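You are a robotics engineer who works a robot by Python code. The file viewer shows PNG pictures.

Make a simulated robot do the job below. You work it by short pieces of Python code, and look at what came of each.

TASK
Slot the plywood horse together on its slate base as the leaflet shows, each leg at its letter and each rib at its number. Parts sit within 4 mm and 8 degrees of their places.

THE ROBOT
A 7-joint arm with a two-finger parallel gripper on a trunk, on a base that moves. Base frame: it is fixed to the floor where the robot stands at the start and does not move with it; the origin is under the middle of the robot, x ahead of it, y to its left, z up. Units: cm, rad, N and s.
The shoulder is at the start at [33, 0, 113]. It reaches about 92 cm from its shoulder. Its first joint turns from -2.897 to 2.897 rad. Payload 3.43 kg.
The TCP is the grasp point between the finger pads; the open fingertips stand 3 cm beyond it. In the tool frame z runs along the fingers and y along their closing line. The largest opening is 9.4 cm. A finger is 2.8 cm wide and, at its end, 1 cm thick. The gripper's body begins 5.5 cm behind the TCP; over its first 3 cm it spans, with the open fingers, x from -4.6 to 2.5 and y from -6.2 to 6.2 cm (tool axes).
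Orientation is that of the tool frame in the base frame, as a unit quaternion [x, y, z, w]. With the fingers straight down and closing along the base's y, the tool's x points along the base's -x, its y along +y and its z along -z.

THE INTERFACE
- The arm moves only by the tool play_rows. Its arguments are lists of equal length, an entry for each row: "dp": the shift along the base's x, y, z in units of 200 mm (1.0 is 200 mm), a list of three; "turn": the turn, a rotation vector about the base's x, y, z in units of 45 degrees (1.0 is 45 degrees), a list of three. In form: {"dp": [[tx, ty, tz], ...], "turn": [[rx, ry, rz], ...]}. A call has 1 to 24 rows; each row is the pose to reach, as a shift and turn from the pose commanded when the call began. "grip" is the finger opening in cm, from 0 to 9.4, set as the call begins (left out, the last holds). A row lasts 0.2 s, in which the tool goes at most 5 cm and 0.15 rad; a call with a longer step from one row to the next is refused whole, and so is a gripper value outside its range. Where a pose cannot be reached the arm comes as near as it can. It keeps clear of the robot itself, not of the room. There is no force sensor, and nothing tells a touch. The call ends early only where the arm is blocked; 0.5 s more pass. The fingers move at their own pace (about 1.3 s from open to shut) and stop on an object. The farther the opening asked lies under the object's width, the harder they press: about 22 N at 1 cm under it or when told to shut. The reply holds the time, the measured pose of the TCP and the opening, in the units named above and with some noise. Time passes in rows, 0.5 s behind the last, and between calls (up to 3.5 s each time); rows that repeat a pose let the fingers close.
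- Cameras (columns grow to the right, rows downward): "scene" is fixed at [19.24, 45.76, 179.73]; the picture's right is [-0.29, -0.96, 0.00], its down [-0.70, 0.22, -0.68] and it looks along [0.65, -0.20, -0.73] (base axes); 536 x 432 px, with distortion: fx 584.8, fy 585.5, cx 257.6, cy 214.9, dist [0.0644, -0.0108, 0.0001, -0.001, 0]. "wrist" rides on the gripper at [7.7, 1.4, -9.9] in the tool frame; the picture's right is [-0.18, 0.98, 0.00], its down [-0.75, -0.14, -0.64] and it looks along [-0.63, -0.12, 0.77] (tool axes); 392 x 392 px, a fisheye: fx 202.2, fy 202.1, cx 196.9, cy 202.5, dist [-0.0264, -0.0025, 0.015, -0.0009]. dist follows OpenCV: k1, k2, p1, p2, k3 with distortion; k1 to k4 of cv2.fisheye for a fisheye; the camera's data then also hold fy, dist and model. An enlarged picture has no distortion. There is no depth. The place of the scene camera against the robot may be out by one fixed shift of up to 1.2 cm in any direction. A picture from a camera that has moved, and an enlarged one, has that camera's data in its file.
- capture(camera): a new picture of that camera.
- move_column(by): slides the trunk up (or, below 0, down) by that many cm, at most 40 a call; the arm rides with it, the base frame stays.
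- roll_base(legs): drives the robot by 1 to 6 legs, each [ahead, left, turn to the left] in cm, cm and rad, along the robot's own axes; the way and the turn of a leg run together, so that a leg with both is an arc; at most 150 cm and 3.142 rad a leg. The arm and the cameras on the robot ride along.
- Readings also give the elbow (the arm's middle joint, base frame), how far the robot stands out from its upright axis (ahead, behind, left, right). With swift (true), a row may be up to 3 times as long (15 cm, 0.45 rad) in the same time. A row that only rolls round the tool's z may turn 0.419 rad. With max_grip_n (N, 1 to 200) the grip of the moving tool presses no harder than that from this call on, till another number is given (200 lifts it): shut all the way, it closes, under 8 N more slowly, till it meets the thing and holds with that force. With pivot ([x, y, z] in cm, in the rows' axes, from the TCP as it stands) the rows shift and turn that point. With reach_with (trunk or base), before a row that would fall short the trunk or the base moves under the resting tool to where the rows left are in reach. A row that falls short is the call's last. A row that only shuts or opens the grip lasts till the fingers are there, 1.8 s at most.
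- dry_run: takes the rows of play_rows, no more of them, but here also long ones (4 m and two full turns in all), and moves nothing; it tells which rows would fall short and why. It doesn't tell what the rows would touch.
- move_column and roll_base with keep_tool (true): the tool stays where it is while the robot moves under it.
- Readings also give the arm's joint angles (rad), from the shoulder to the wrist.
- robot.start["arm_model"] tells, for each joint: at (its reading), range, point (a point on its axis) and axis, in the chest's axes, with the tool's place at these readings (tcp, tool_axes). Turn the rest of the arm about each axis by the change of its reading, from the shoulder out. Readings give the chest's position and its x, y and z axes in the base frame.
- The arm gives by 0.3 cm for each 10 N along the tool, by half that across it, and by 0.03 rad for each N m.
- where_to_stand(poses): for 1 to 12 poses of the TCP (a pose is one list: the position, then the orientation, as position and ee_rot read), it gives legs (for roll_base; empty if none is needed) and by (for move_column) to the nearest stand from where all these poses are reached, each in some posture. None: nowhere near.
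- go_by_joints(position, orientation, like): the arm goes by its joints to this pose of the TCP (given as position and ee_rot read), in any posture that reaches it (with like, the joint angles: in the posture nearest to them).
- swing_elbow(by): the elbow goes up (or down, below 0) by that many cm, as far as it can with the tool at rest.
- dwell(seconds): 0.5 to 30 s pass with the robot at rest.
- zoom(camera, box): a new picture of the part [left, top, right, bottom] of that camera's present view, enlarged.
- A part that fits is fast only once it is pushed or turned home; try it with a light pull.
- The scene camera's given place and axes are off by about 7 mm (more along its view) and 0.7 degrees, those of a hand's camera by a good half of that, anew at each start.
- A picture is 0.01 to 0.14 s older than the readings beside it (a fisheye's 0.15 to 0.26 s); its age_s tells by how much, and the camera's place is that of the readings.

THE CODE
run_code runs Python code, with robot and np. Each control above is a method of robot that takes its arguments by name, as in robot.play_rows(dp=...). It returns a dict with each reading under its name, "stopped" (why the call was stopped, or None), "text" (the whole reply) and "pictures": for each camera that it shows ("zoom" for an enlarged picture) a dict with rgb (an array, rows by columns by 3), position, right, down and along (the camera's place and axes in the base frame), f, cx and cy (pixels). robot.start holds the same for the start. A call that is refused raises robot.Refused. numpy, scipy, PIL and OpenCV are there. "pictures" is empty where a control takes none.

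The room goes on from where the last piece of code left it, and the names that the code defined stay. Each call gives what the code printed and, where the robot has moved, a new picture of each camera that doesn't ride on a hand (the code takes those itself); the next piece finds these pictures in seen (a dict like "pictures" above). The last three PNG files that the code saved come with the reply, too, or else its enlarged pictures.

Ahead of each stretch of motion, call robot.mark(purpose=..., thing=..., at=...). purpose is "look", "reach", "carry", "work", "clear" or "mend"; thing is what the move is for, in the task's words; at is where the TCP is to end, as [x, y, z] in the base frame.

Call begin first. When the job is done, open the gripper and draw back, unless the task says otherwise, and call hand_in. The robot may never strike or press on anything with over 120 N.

Request:
begin()

```text
The code runs in /workdir/runs/start0.
time: 0.0
position: [24.67, 40.38, 106.4]
ee_rot: [0.0, 1.0, 0.0, 0.0]
width: 9.42
joint angles: [-2.637, 1.518, 1.129, 1.831, -1.637, -2.011, 0.803]
elbow: [2.25, 20.97, 112.54]
trunk travel left (down, up): [-32.5, 28.5]
robot x, y, heading: [0.27, 0.16, -0.001]
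stands out: [55.0, 45.0, 50.4, 29.0]
chest position: [32.9, 0.06, 112.99]
chest axes: [[1.0, 0.0, 0.0], [0.0, 1.0, -0.0001], [0.0, 0.0001, 1.0]]
at 0 s; pictures: scene
```

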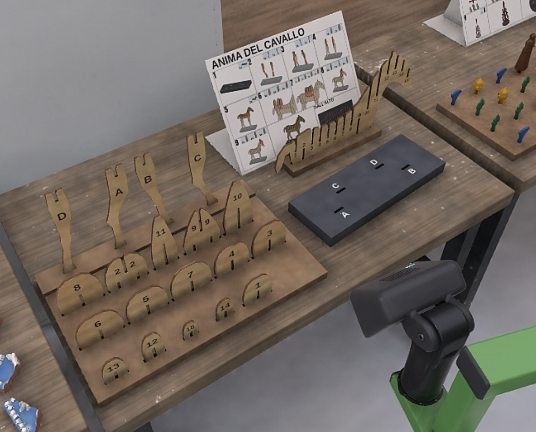

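```python
import numpy as np, cv2
from PIL import Image
print(robot.start.keys())
print(robot.start['arm_model'])
def save(p,name):
    Image.fromarray(p['rgb']).save(name)
z=robot.zoom(camera='scene',box=[200,5,380,180])
p=z['pictures']['zoom']; print({k:(v if k!='rgb' else v.shape) for k,v in p.items()}); print(z['text'])
save(p,'a.png')
z=robot.zoom(camera='scene',box=[260,35,460,250])
save(z['pictures']['zoom'],'b.png')
z=robot.zoom(camera='scene',box=[20,120,330,410])
save(z['pictures']['zoom'],'c.png')
```

```text
dict_keys(['stopped', 'text', 'time', 'position', 'ee_rot', 'width', 'joint angles', 'elbow', 'trunk travel left (down, up)', 'robot x, y, heading', 'stands out', 'chest position', 'chest axes', 'pictures', 'arm_model'])
{'at': [-2.63737, 1.51896, 1.12975, 1.83137, -1.63712, -2.00992, 0.80303], 'range': [[-2.86234, 2.86234], [-1.15192, 2.16421], [-2.56563, 2.56563], [0.03491, 2.56563], [-2.86234, 2.86234], [-2.00713, 2.00713], [-3.00197, 3.00197]], 'point': [[0.0, -0.02, 10.02], [0.0, -0.02, 0.02], [-9.73, 5.35, -0.55], [-30.88, 20.89, -0.3], [-27.02, 30.27, 4.4], [-8.31, 40.35, 13.92], [-8.31, 40.35, 6.92]], 'axis': [[0.0, 0.0001, -1.0], [0.4831, 0.8756, 0.0001], [-0.8744, 0.4824, -0.0518], [0.2473, 0.3512, -0.9031], [0.6286, 0.6511, 0.4253], [0.7194, -0.6946, 0.0001], [0.0002, 0.0, -1.0]], 'slides': [False, False, False, False, False, False, False], 'tcp': [-8.31, 40.35, -6.58], 'tool_axes': [[-1.0, 0.0001, -0.0002], [0.0001, 1.0, 0.0], [0.0002, 0.0, -1.0]]}
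{'position': array([ 19.24,  45.76, 179.73]), 'right': array([-0.2948, -0.9556,  0.    ]), 'down': array([-0.6988,  0.2156, -0.682 ]), 'along': array([ 0.6517, -0.2011, -0.7313]), 'f': 1464.4, 'cx': 187.0, 'cy': 520.8, 'age_s': 0.107, 'rgb': (434, 536, 3)}
2.50 times; it has an f, cx and cy of its own
at 0 s; pictures: a.png, b.png, c.png
```

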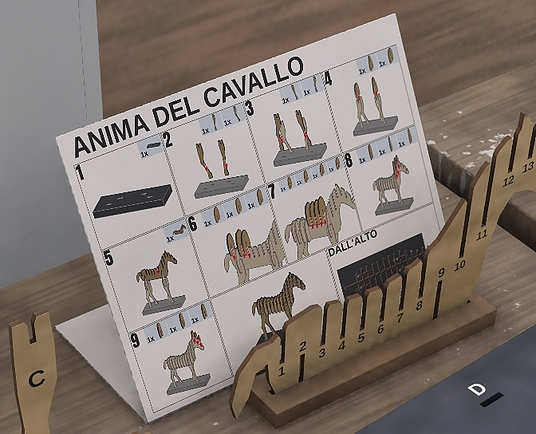

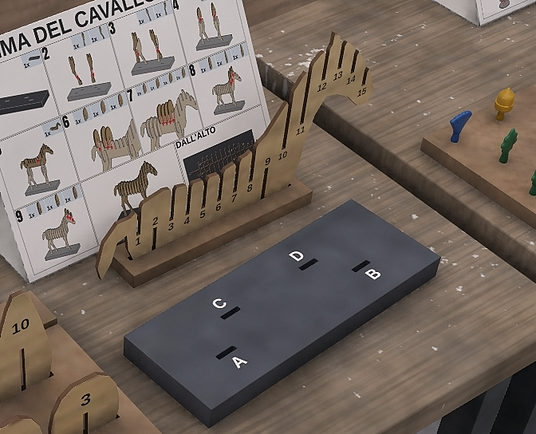

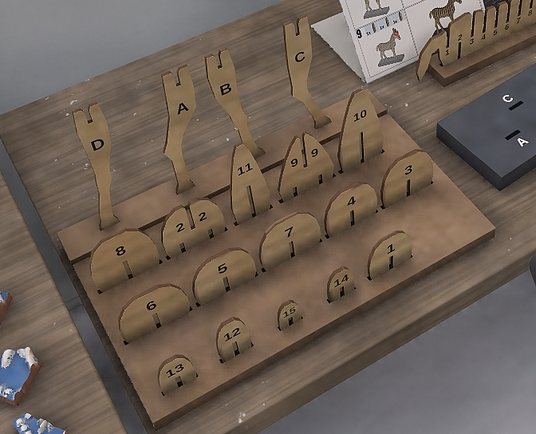

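```python
def zz(box,name=None,cam='scene',up=2):
    p=robot.zoom(camera=cam,box=box)['pictures']['zoom']
    if name:
        im=Image.fromarray(p['rgb']); im=im.resize((int(im.width*up),int(im.height*up)),Image.LANCZOS); im.save(name)
    return p
zz([210,40,300,112],'a.png');zz([270,20,360,92],'b.png');zz([215,85,305,170],'c.png')
```

```text
at 0 s; pictures: a.png, b.png, c.png
```

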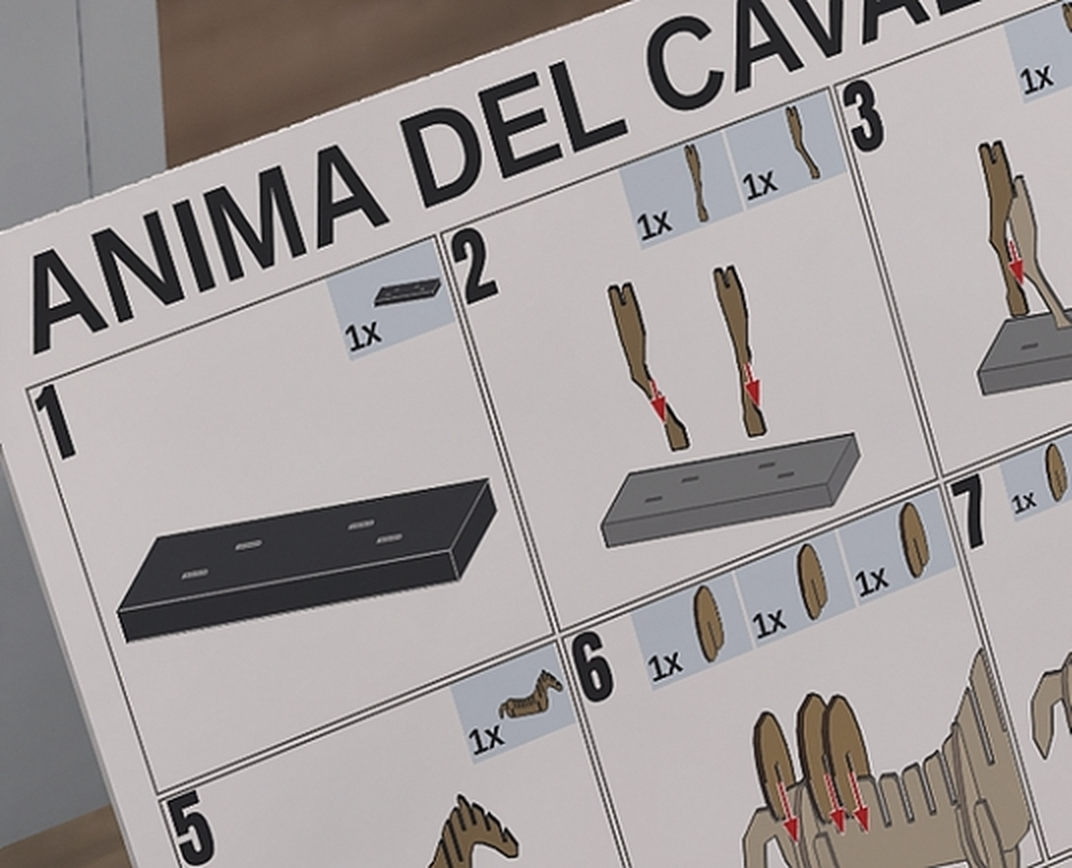

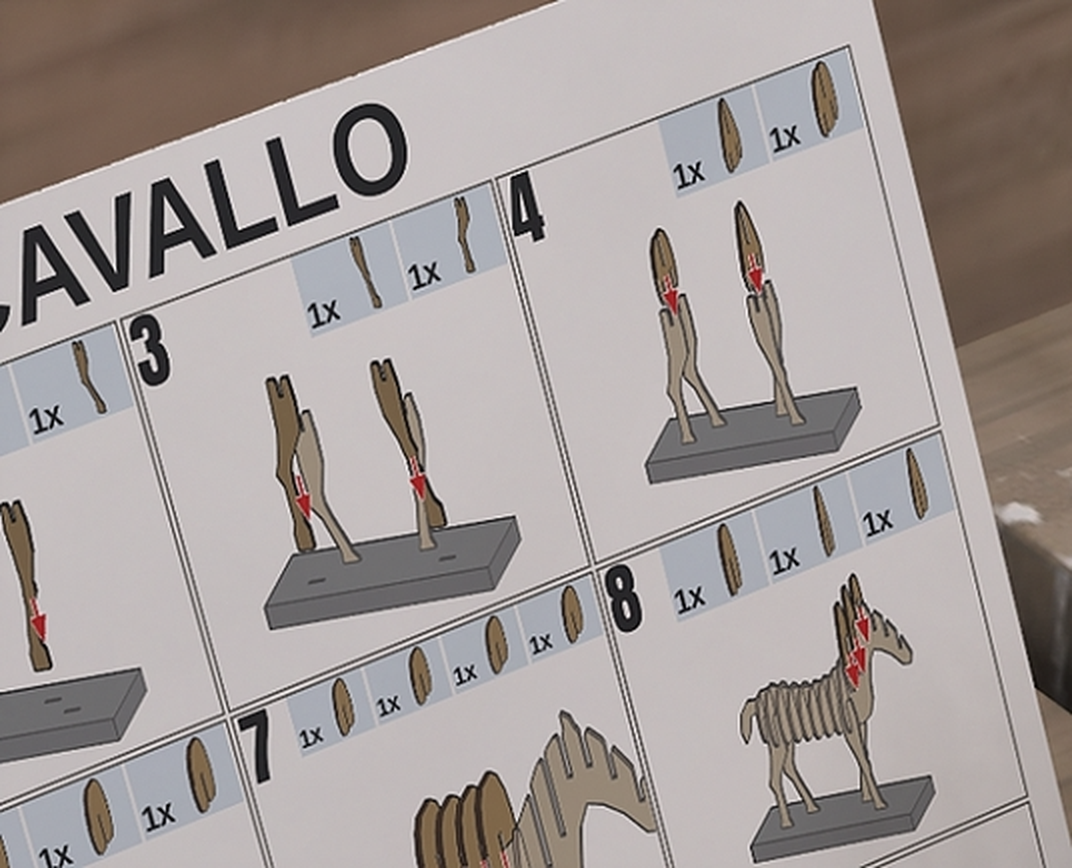

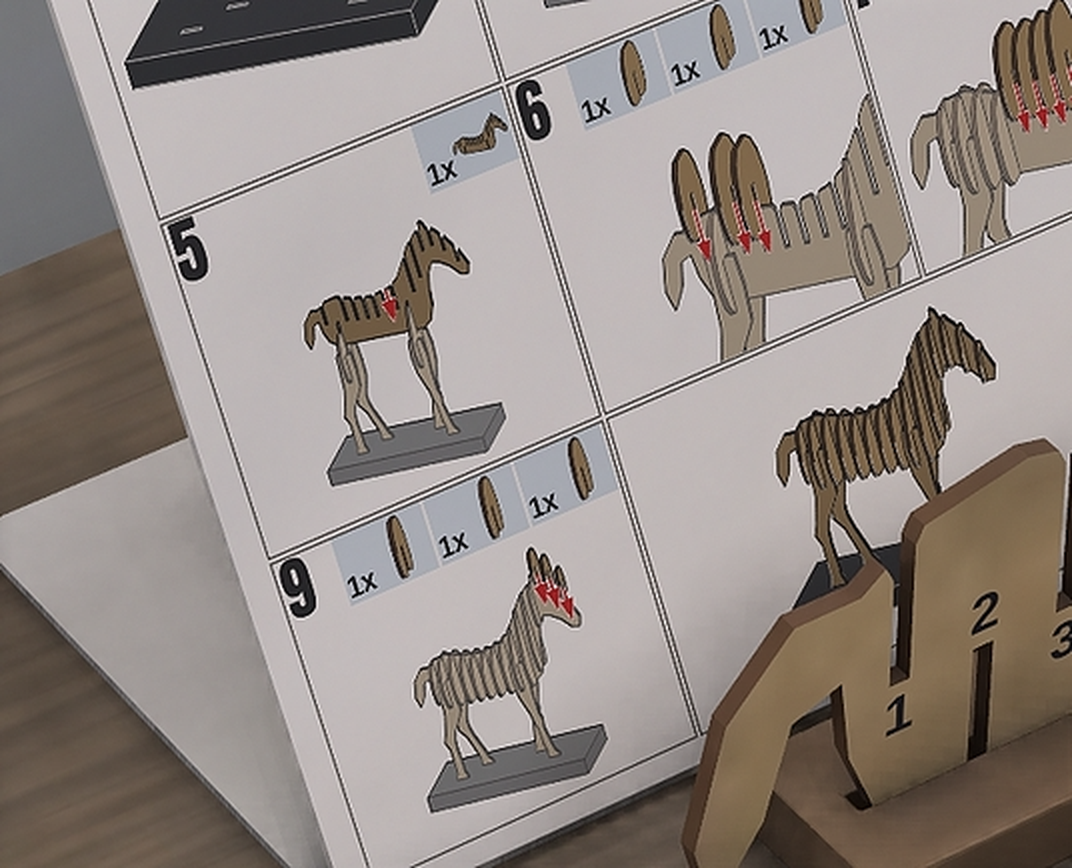

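```python
zz([265,62,355,134],'a.png');zz([300,80,390,152],'b.png')
w=robot.capture(camera='wrist')['pictures']['wrist']; print({k:(v if k!='rgb' else v.shape) for k,v in w.items()})
Image.fromarray(w['rgb']).resize((980,980),Image.LANCZOS).save('c.png')
```

```text
{'position': array([ 16.96,  41.77, 116.32]), 'right': array([ 1.864e-01,  9.825e-01, -7.000e-04]), 'down': array([ 0.7524, -0.1423,  0.6433]), 'along': array([ 0.6318, -0.1205, -0.7657]), 'f': 202.2, 'cx': 196.9, 'cy': 202.5, 'fy': 202.1, 'dist': array([-0.0264, -0.0025,  0.015 , -0.0009]), 'model': 'fisheye', 'age_s': 0.254, 'rgb': (392, 392, 3)}
at 0 s; pictures: a.png, b.png, c.png
```

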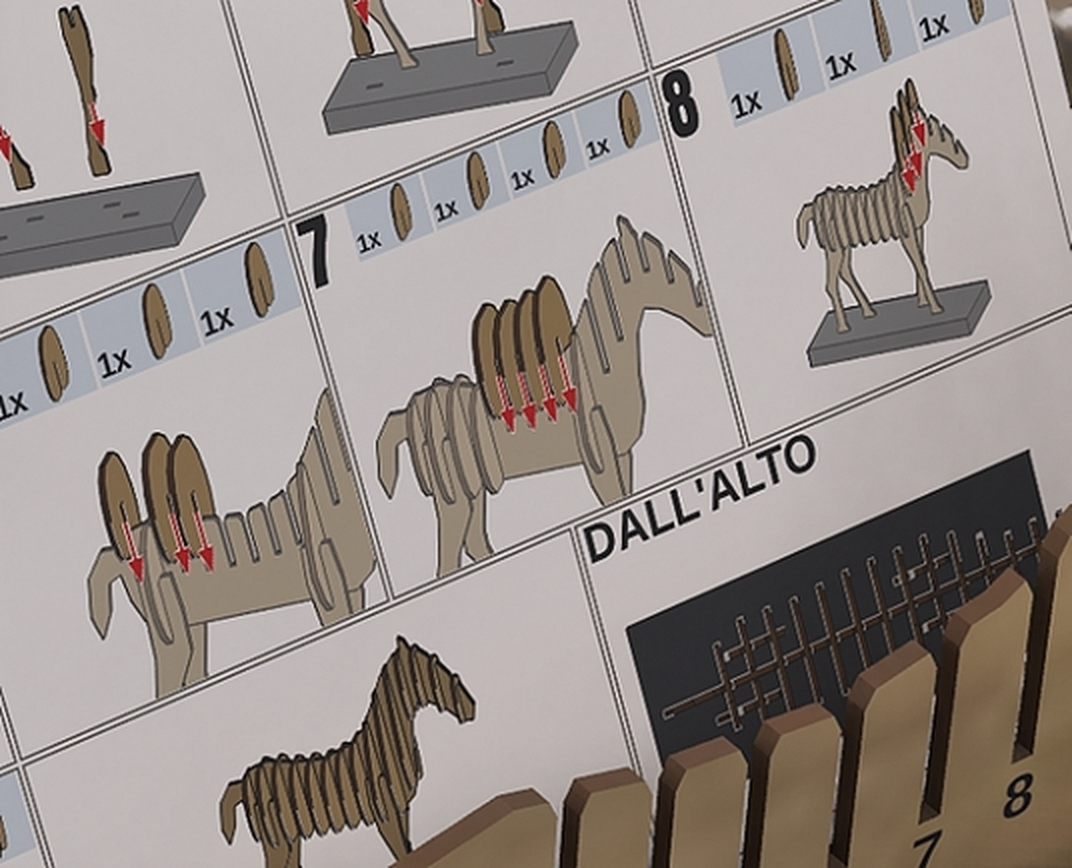

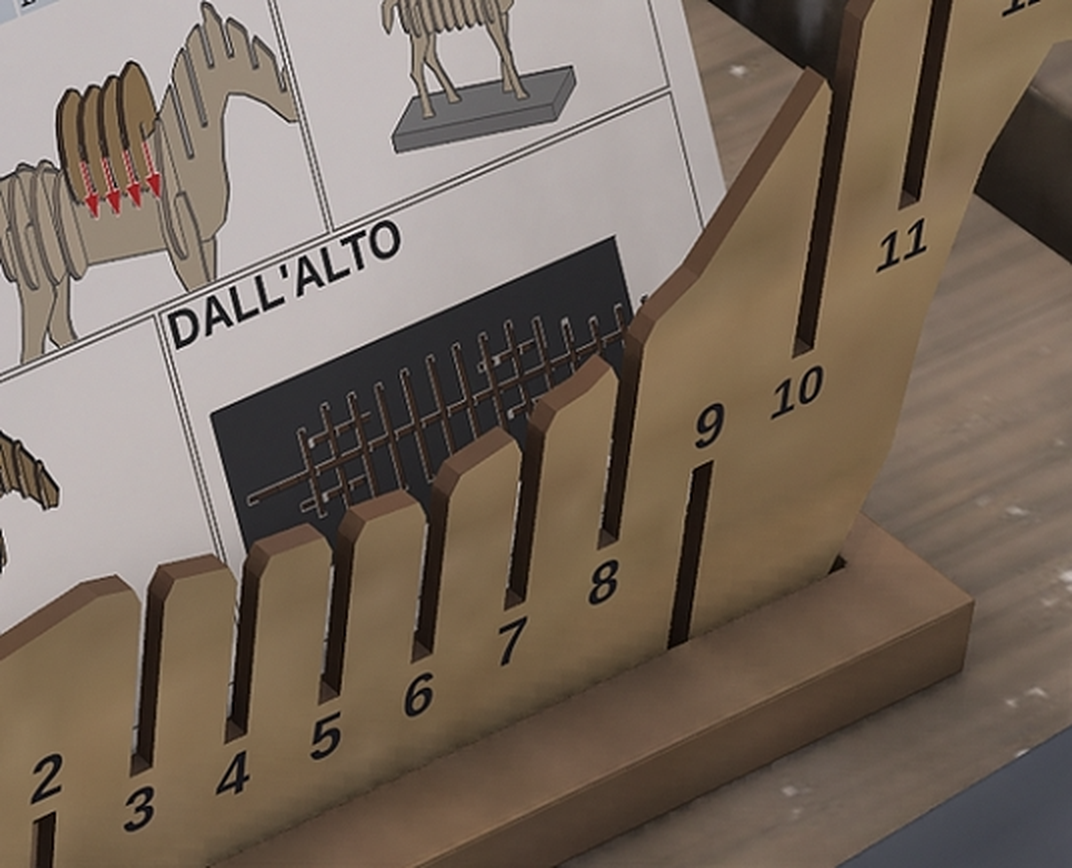

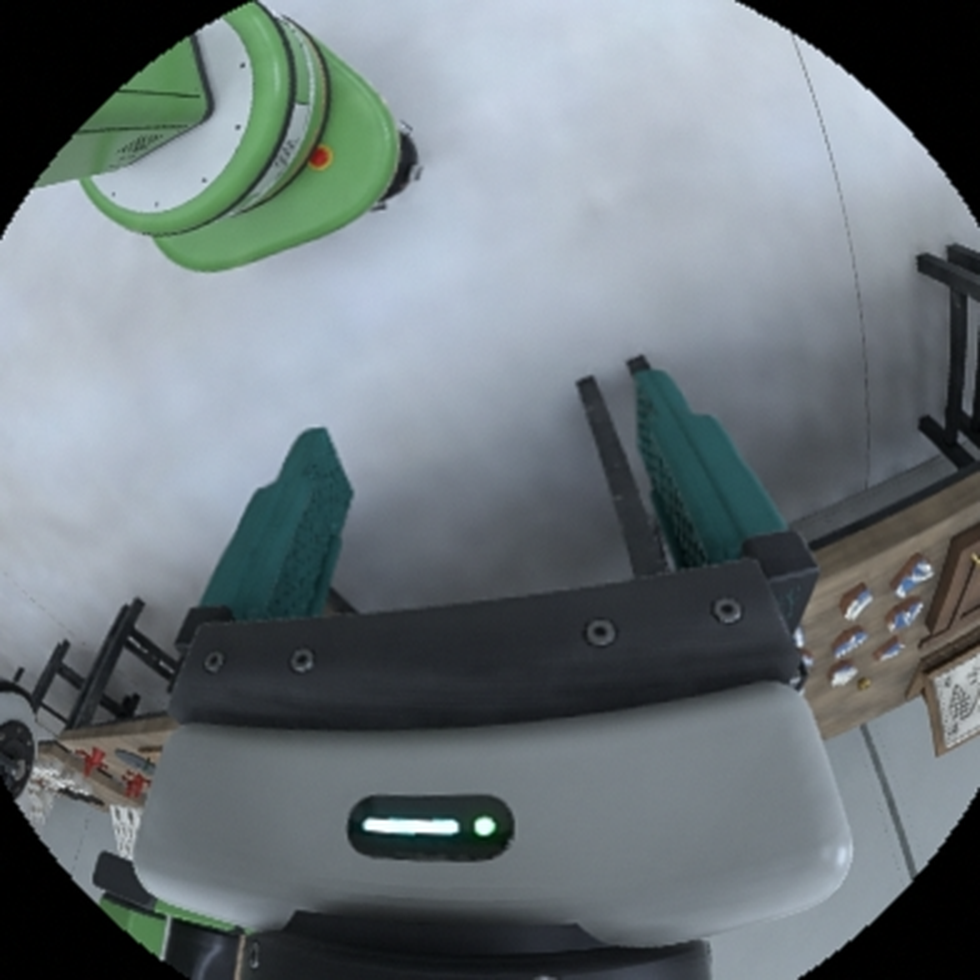

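```python
import pickle, os
Z0={}
# store a full high-res set of the start state
for i,x in enumerate(range(0,470,75)):
    for j,y in enumerate(range(20,380,58)):
        b=[x,y,min(x+89,536),min(y+72,432)]
        Z0[(x,y)]=robot.zoom(camera='scene',box=b)['pictures']['zoom']
print(len(Z0), Z0[(0,20)]['f'])
S0=robot.start['pictures']['scene']; print({k:v for k,v in S0.items() if k!='rgb'})
pickle.dump((Z0,S0),open('z0.pkl','wb'))
zz([30,150,170,285],'a.png');zz([125,125,265,260],'b.png');zz([280,125,455,255],'c.png')
```

```text
49 3555.5
{'position': array([ 19.24,  45.76, 179.73]), 'right': array([-0.2948, -0.9556,  0.    ]), 'down': array([-0.6988,  0.2156, -0.682 ]), 'along': array([ 0.6517, -0.2011, -0.7313]), 'f': 584.8, 'cx': 257.6, 'cy': 214.9, 'fy': 585.5, 'dist': array([ 0.0644, -0.0108,  0.0001, -0.001 ,  0.    ]), 'model': 'radial', 'age_s': 0.107}
at 0 s; pictures: a.png, b.png, c.png
```

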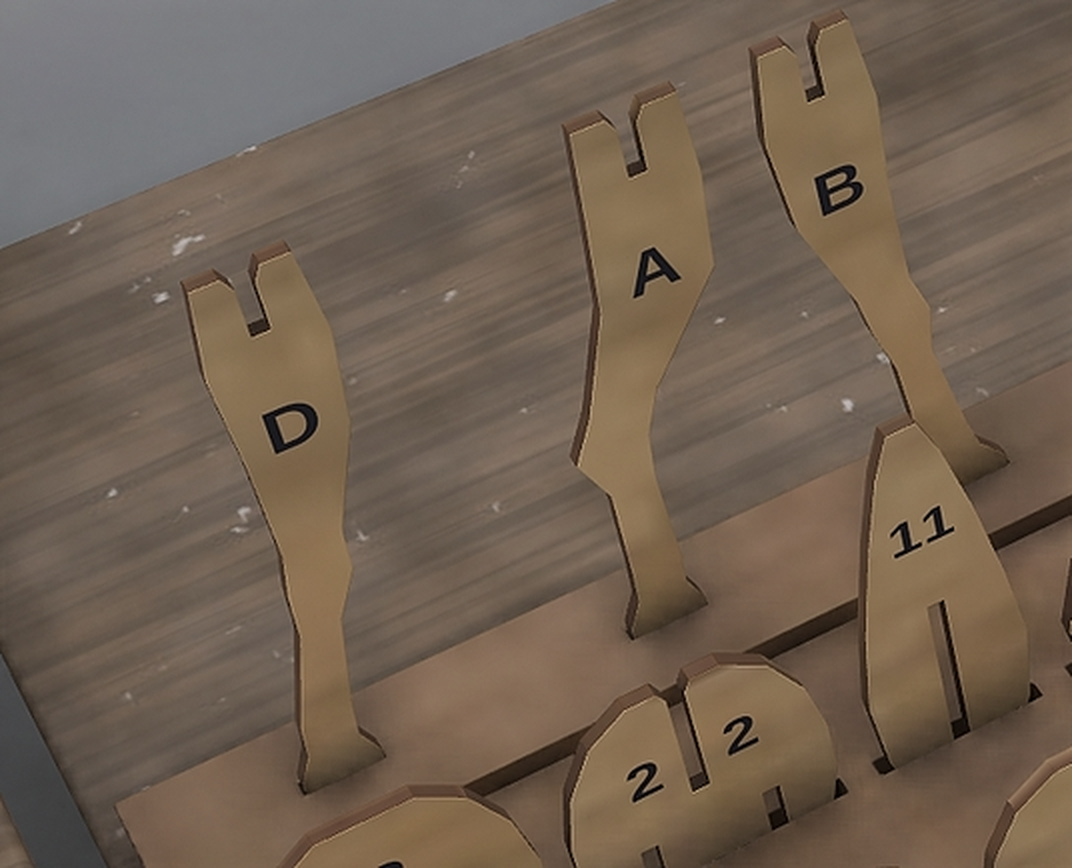

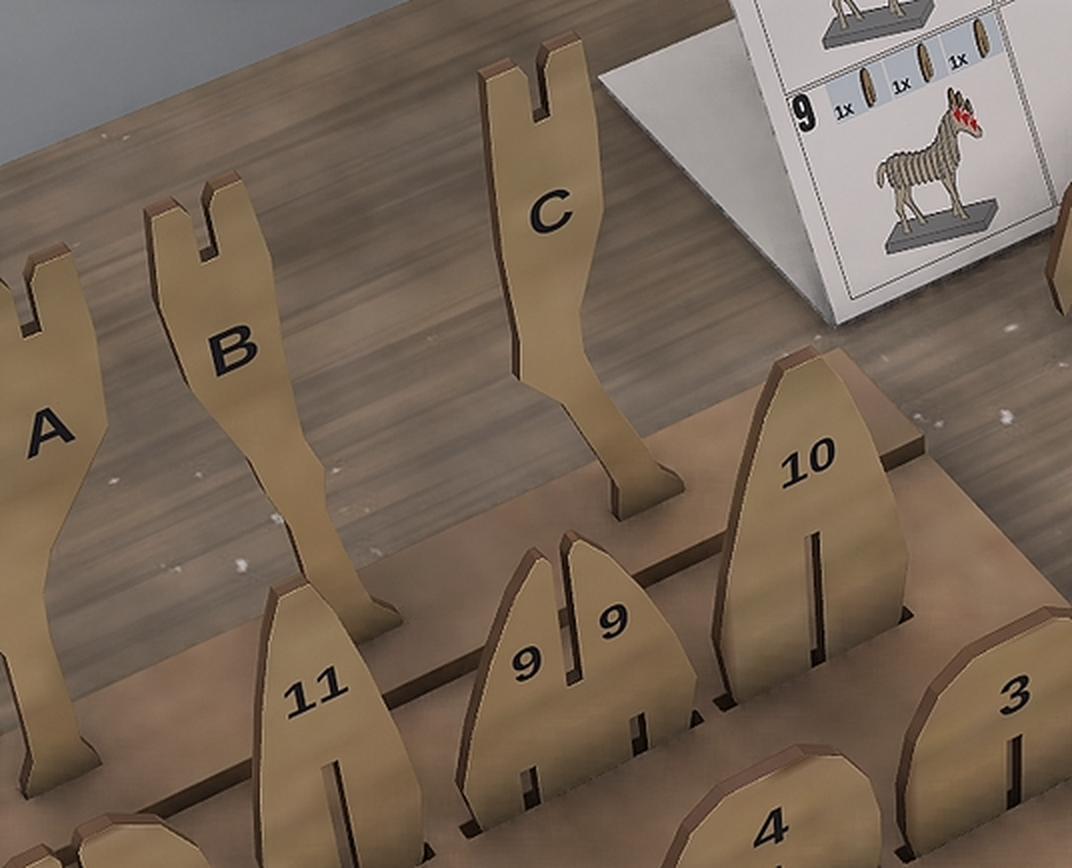

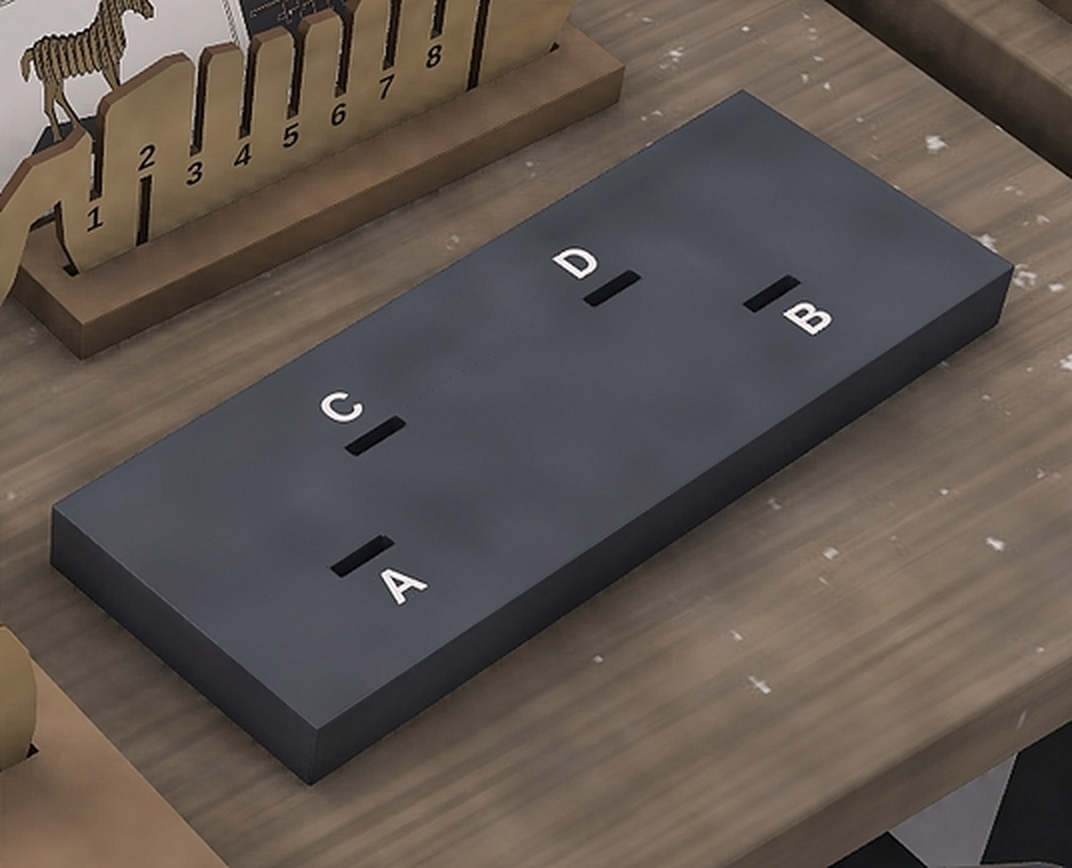

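```python
zz([45,240,200,400],'a.png');zz([165,205,305,350],'b.png');zz([265,40,425,185],'c.png')
```

```text
at 0 s; pictures: a.png, b.png, c.png
```

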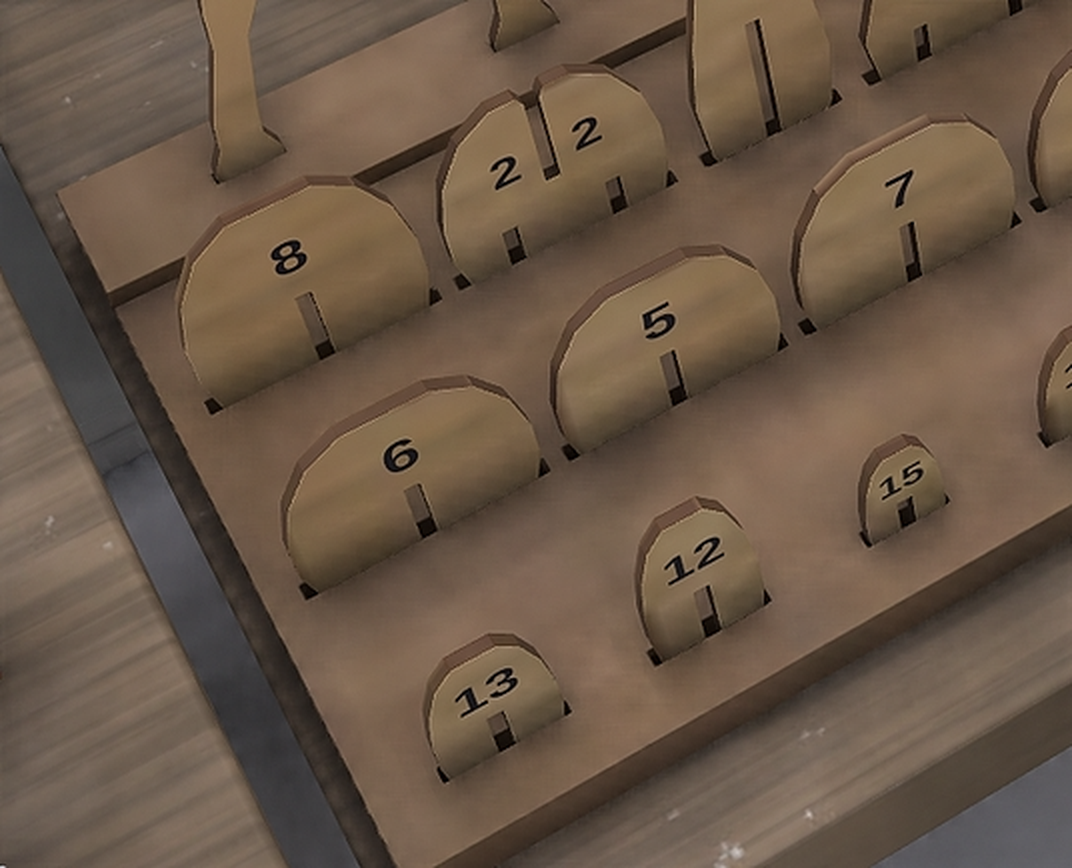

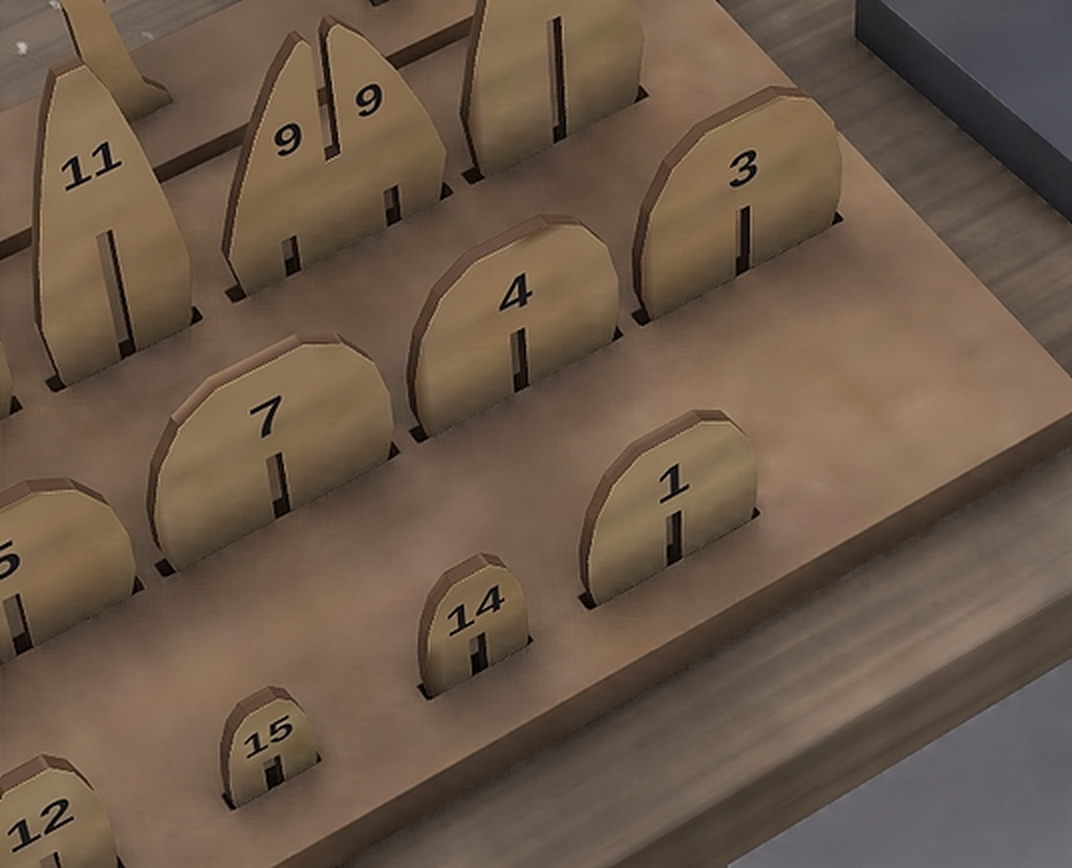

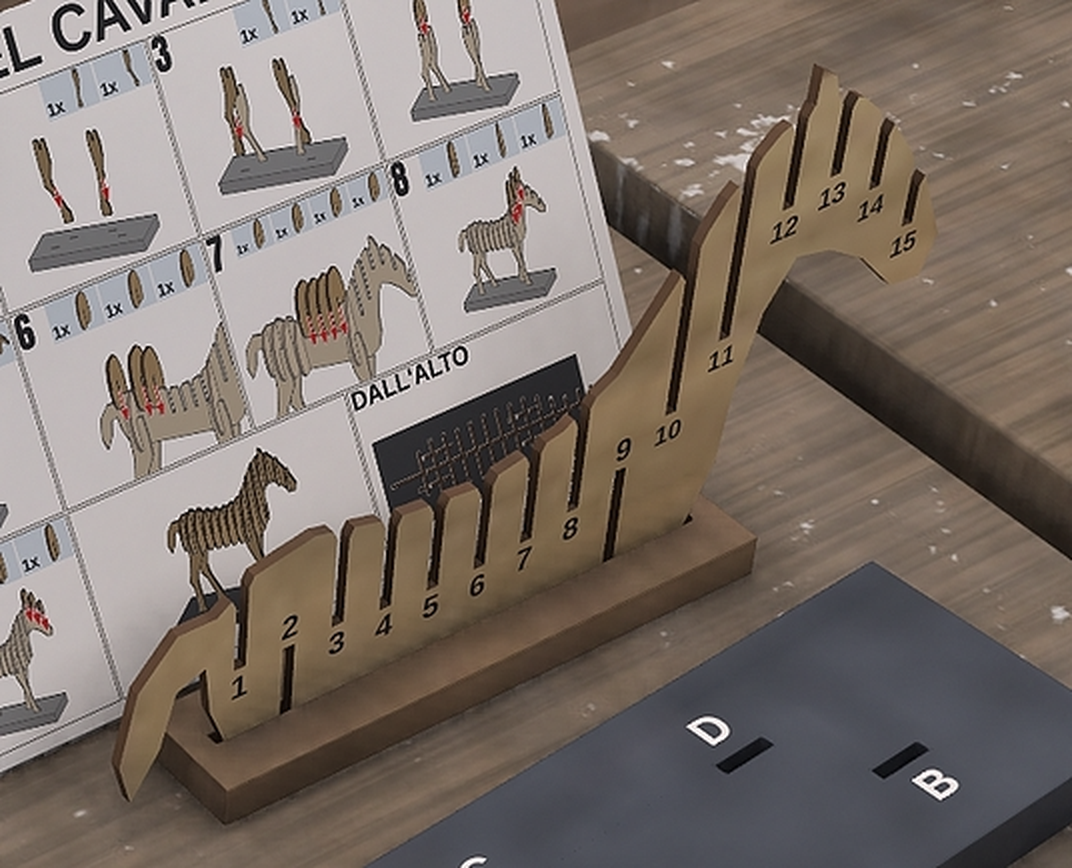

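```python
from scipy.spatial.transform import Rotation as Rot
from scipy.optimize import least_squares
np.set_printoptions(precision=3,suppress=True,linewidth=160)
def camR(p): return np.array([p['right'],p['down'],p['along']],float)
def proj(p,X):
    X=np.asarray(X,float); c=(X-np.asarray(p['position']))@camR(p).T
    f=p['f']; fy=p.get('fy',f)
    m=p.get('model')
    if m=='fisheye':
        r=np.hypot(c[...,0],c[...,1]); th=np.arctan2(r,c[...,2]); k=p['dist']
        td=th*(1+k[0]*th**2+k[1]*th**4+k[2]*th**6+k[3]*th**8); s=td/np.maximum(r,1e-9)
        x=c[...,0]*s;y=c[...,1]*s
    else:
        x=c[...,0]/c[...,2];y=c[...,1]/c[...,2]
        if m=='radial':
            k1,k2,p1,p2,k3=p['dist']; r2=x*x+y*y; g=1+k1*r2+k2*r2*r2+k3*r2**3
            x,y=x*g+2*p1*x*y+p2*(r2+2*x*x), y*g+p1*(r2+2*y*y)+2*p2*x*y
    return np.stack([f*x+p['cx'],fy*y+p['cy']],-1)
def ray(p,uv):
    uv=np.asarray(uv,float); f=p['f']; fy=p.get('fy',f)
    x=(uv[...,0]-p['cx'])/f;y=(uv[...,1]-p['cy'])/fy
    m=p.get('model')
    if m=='fisheye':
        td=np.hypot(x,y); th=td.copy(); k=p['dist']
        for _ in range(20): th=td/(1+k[0]*th**2+k[1]*th**4+k[2]*th**6+k[3]*th**8)
        s=np.sin(th)/np.maximum(td,1e-9); d=np.stack([x*s,y*s,np.cos(th)],-1)
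    else:
        if m=='radial':
            k1,k2,p1,p2,k3=p['dist']; x0,y0=x.copy(),y.copy()
            for _ in range(20):
                r2=x*x+y*y; g=1+k1*r2+k2*r2*r2
                x,y=(x0-2*p1*x*y-p2*(r2+2*x*x))/g,(y0-p1*(r2+2*y*y)-2*p2*x*y)/g
        d=np.stack([x,y,np.ones_like(x)],-1)
    d=d@np.linalg.inv(camR(p)).T
    return d/np.linalg.norm(d,axis=-1,keepdims=True)
def hit(p,uv,P0,n):
    d=ray(p,uv); o=np.asarray(p['position'],float); n=np.asarray(n,float)
    t=((np.asarray(P0,float)-o)@n)/(d@n)
    return o+d*t[...,None]
def hitz(p,uv,z): return hit(p,uv,[0,0,z],[0,0,1])
def mosaic(Zs,F=3500.):
    Zs=list(Zs)
    q={k:Zs[0][k] for k in ('position','right','down','along')}
    lo=np.min([[(-z['cx'])/z['f'],(-z['cy'])/z['f']] for z in Zs],0); hi=np.max([[(z['rgb'].shape[1]-z['cx'])/z['f'],(z['rgb'].shape[0]-z['cy'])/z['f']] for z in Zs],0)
    W,H=((hi-lo)*F).astype(int); q['f']=F;q['cx'],q['cy']=-lo*F
    acc=np.zeros((H,W,3),np.float32); ws=np.zeros((H,W),np.float32)
    for z in Zs:
        s=F/z['f']; M=np.array([[s,0,q['cx']-s*z['cx']],[0,s,q['cy']-s*z['cy']]])
        h,w=z['rgb'].shape[:2]; wy=np.minimum(np.arange(h),np.arange(h)[::-1]); wx=np.minimum(np.arange(w),np.arange(w)[::-1])
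        wt=(np.maximum(np.minimum.outer(wy,wx)-2,0).astype(np.float32))**2
        a=cv2.warpAffine(z['rgb'].astype(np.float32),M,(W,H),flags=cv2.INTER_CUBIC); b=cv2.warpAffine(wt,M,(W,H))
        acc+=a*b[...,None]; ws+=b
    q['rgb']=np.clip(acc/np.maximum(ws,1e-6)[...,None],0,255).astype(np.uint8)
    return q
M0=mosaic(Z0.values()); print(M0['rgb'].shape)
def rect(p,O,U,V,ur,vr,s=20,grid=1,name=None,gain=1,lab=None):
    # image of plane O+u*U+v*V ; u to the right, v up
    O,U,V=[np.asarray(a,float) for a in (O,U,V)]
    u=np.arange(ur[0],ur[1],1/s); v=np.arange(vr[1],vr[0],-1/s)
    uu,vv=np.meshgrid(u,v); X=O+uu[...,None]*U+vv[...,None]*V
    m=proj(p,X).astype(np.float32)
    im=cv2.remap(p['rgb'],m[...,0],m[...,1],cv2.INTER_CUBIC)
    im=np.clip(im.astype(float)*gain,0,255).astype(np.uint8)
    if grid:
        ov=im.copy(); lab=lab or grid
        for g in np.arange(np.ceil(ur[0]/grid)*grid,ur[1],grid):
            x=int(round((g-ur[0])*s)); cv2.line(ov,(x,0),(x,im.shape[0]),(0,255,255),1)
        for g in np.arange(np.ceil(vr[0]/grid)*grid,vr[1],grid):
            y=int(round((vr[1]-g)*s)); cv2.line(ov,(0,y),(im.shape[1],y),(0,255,255),1)
        im=cv2.addWeighted(ov,.25,im,.75,0)
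        for g in np.arange(np.ceil(ur[0]/lab)*lab,ur[1],lab):
            x=int(round((g-ur[0])*s)); cv2.putText(im,'%g'%round(g,2),(x+1,12),0,.4,(255,255,0),1,cv2.LINE_AA)
        for g in np.arange(np.ceil(vr[0]/lab)*lab,vr[1],lab):
            y=int(round((vr[1]-g)*s)); cv2.putText(im,'%g'%round(g,2),(1,y-2),0,.4,(255,255,0),1,cv2.LINE_AA)
    if name: Image.fromarray(im).save(name)
    return im
rect(M0,[0,0,76],[0,-1,0],[1,0,0],(-70,45),(55,140),s=11,grid=5,name='a.png')
```

```text
(2473, 3181, 3)
at 0 s; pictures: a.png
```

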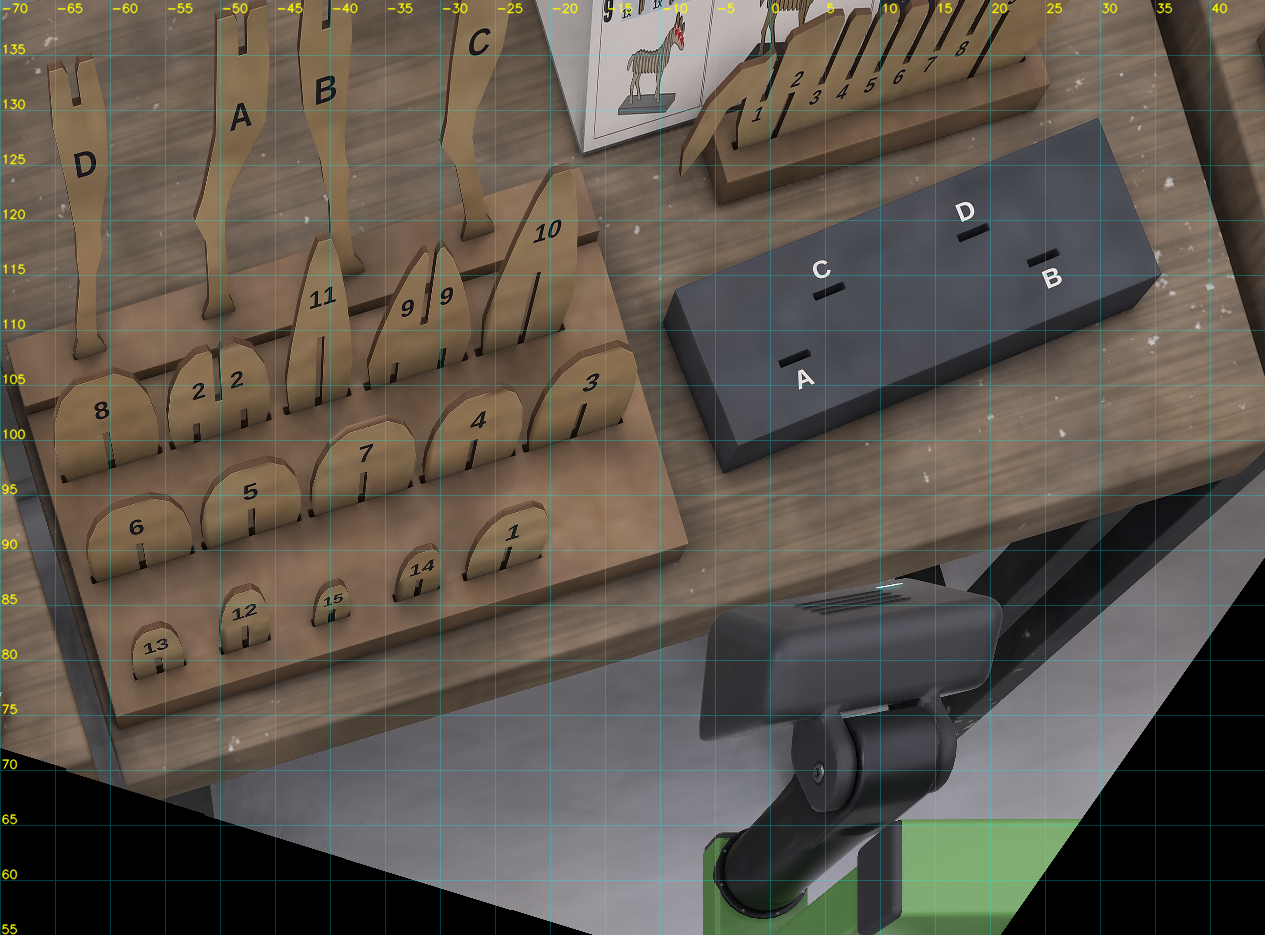

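```python
pw=zz([300,170,392,320],'a.png',cam='wrist')
ps=zz([0,330,90,432],'b.png')
print({k:(v if k!='rgb' else v.shape) for k,v in pw.items()});print({k:(v if k!='rgb' else v.shape) for k,v in ps.items()})
```

```text
{'position': array([ 16.96,  41.77, 116.32]), 'right': array([ 0.186,  0.983, -0.001]), 'down': array([ 0.752, -0.142,  0.643]), 'along': array([ 0.632, -0.12 , -0.766]), 'f': 163.6, 'cx': 41.1, 'cy': 41.1, 'age_s': 0.254, 'rgb': (392, 392, 3)}
{'position': array([ 19.24,  45.76, 179.73]), 'right': array([-0.295, -0.956,  0.   ]), 'down': array([-0.699,  0.216, -0.682]), 'along': array([ 0.652, -0.201, -0.731]), 'f': 2522.6, 'cx': 1171.4, 'cy': -488.7, 'age_s': 0.107, 'rgb': (434, 536, 3)}
at 0 s; pictures: a.png, b.png
```

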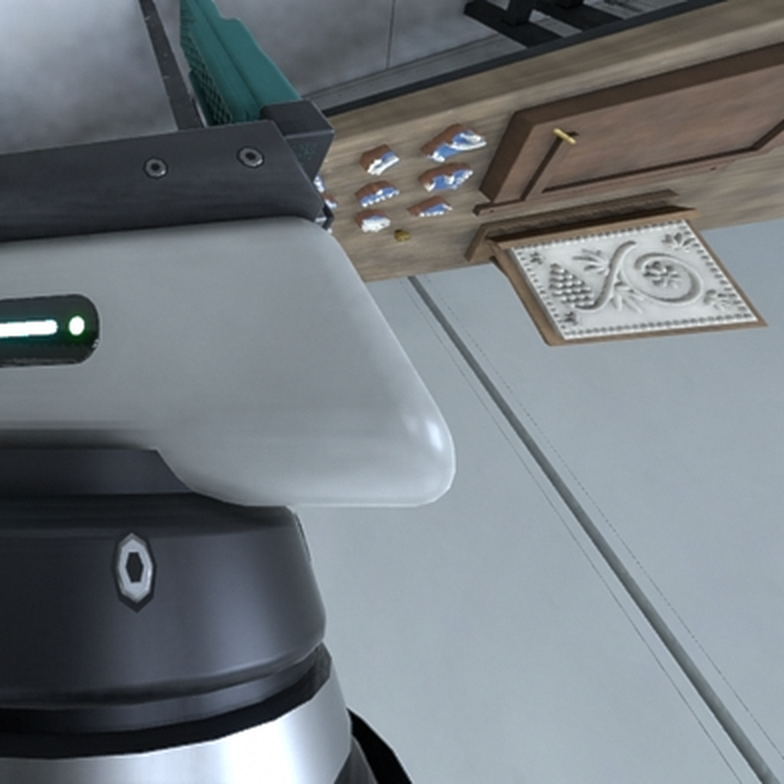

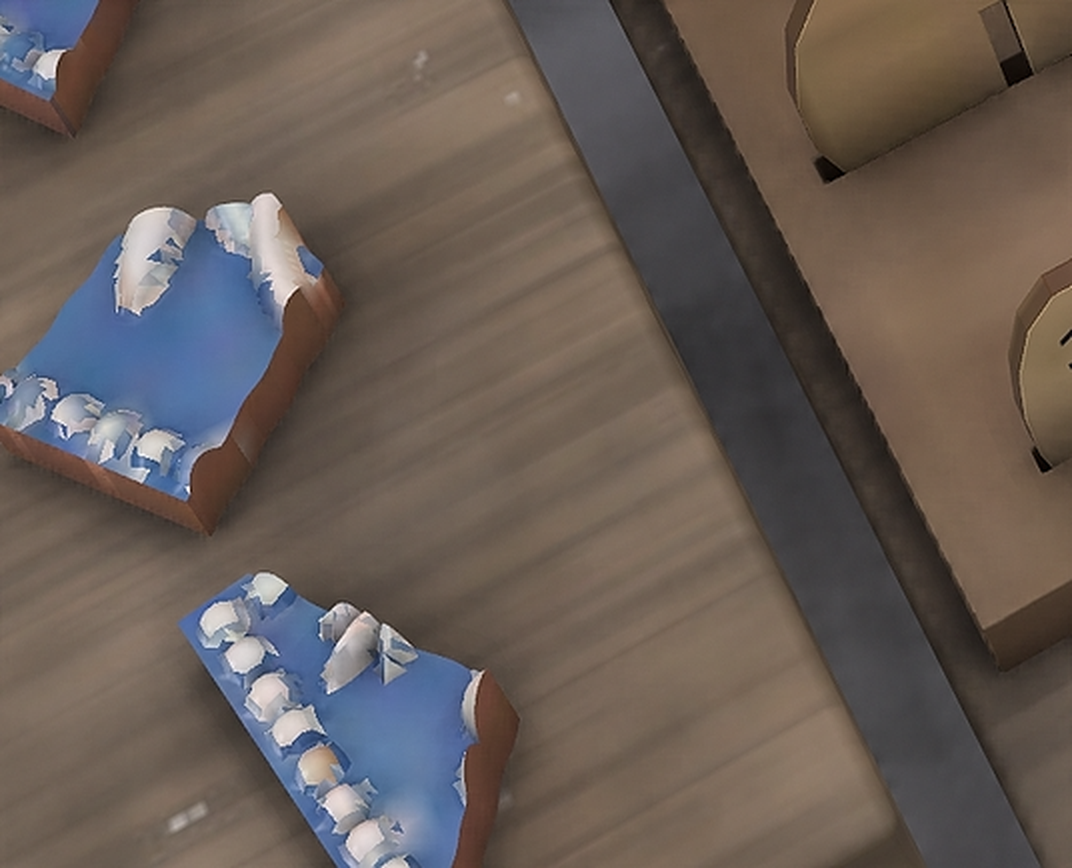

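```python
for zt,n in ((76,'a.png'),(88,'b.png')):
    a=rect(pw,[0,0,zt],[0,-1,0],[1,0,0],(-130,-30),(35,135),s=6,grid=10)
    b=rect(S0,[0,0,zt],[0,-1,0],[1,0,0],(-130,-30),(35,135),s=6,grid=10)
    Image.fromarray(np.hstack([a,b])).save(n)
```

```text
at 0 s; pictures: a.png, b.png
```

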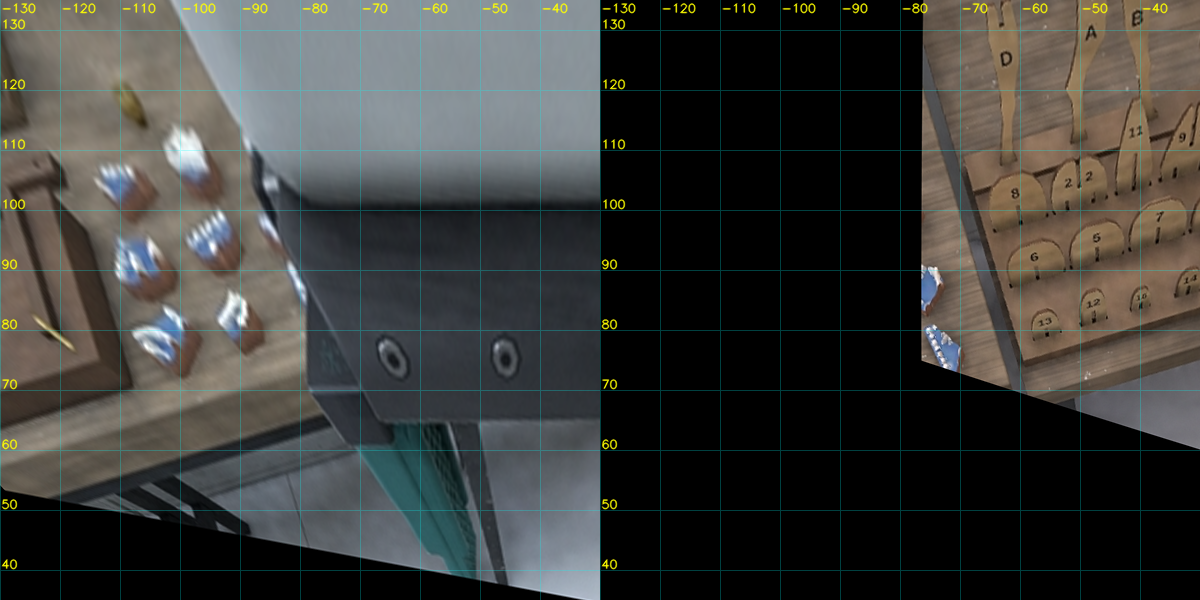

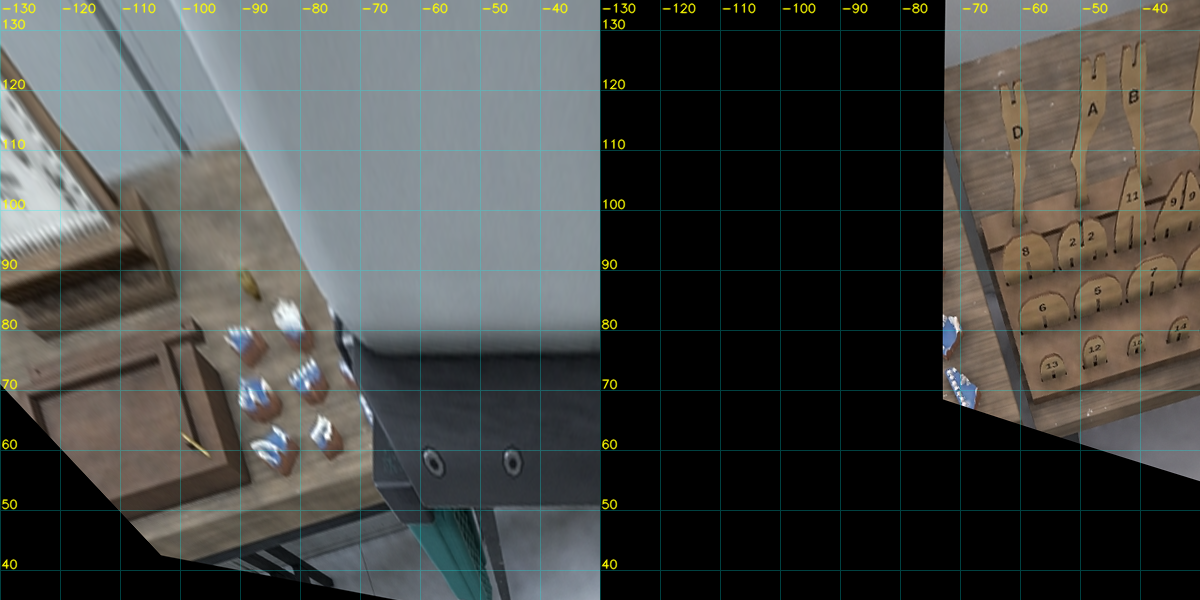

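```python
_=rect(M0,[0,0,88],[0,-1,0],[1,0,0],(-18,28),(86,124),s=26,grid=1,lab=2,name='a.png')
_=rect(M0,[0,0,87.5],[0,-1,0],[1,0,0],(-70,-10),(64,116),s=20,grid=1,lab=2,name='b.png')
```

```text
at 0 s; pictures: a.png, b.png
```

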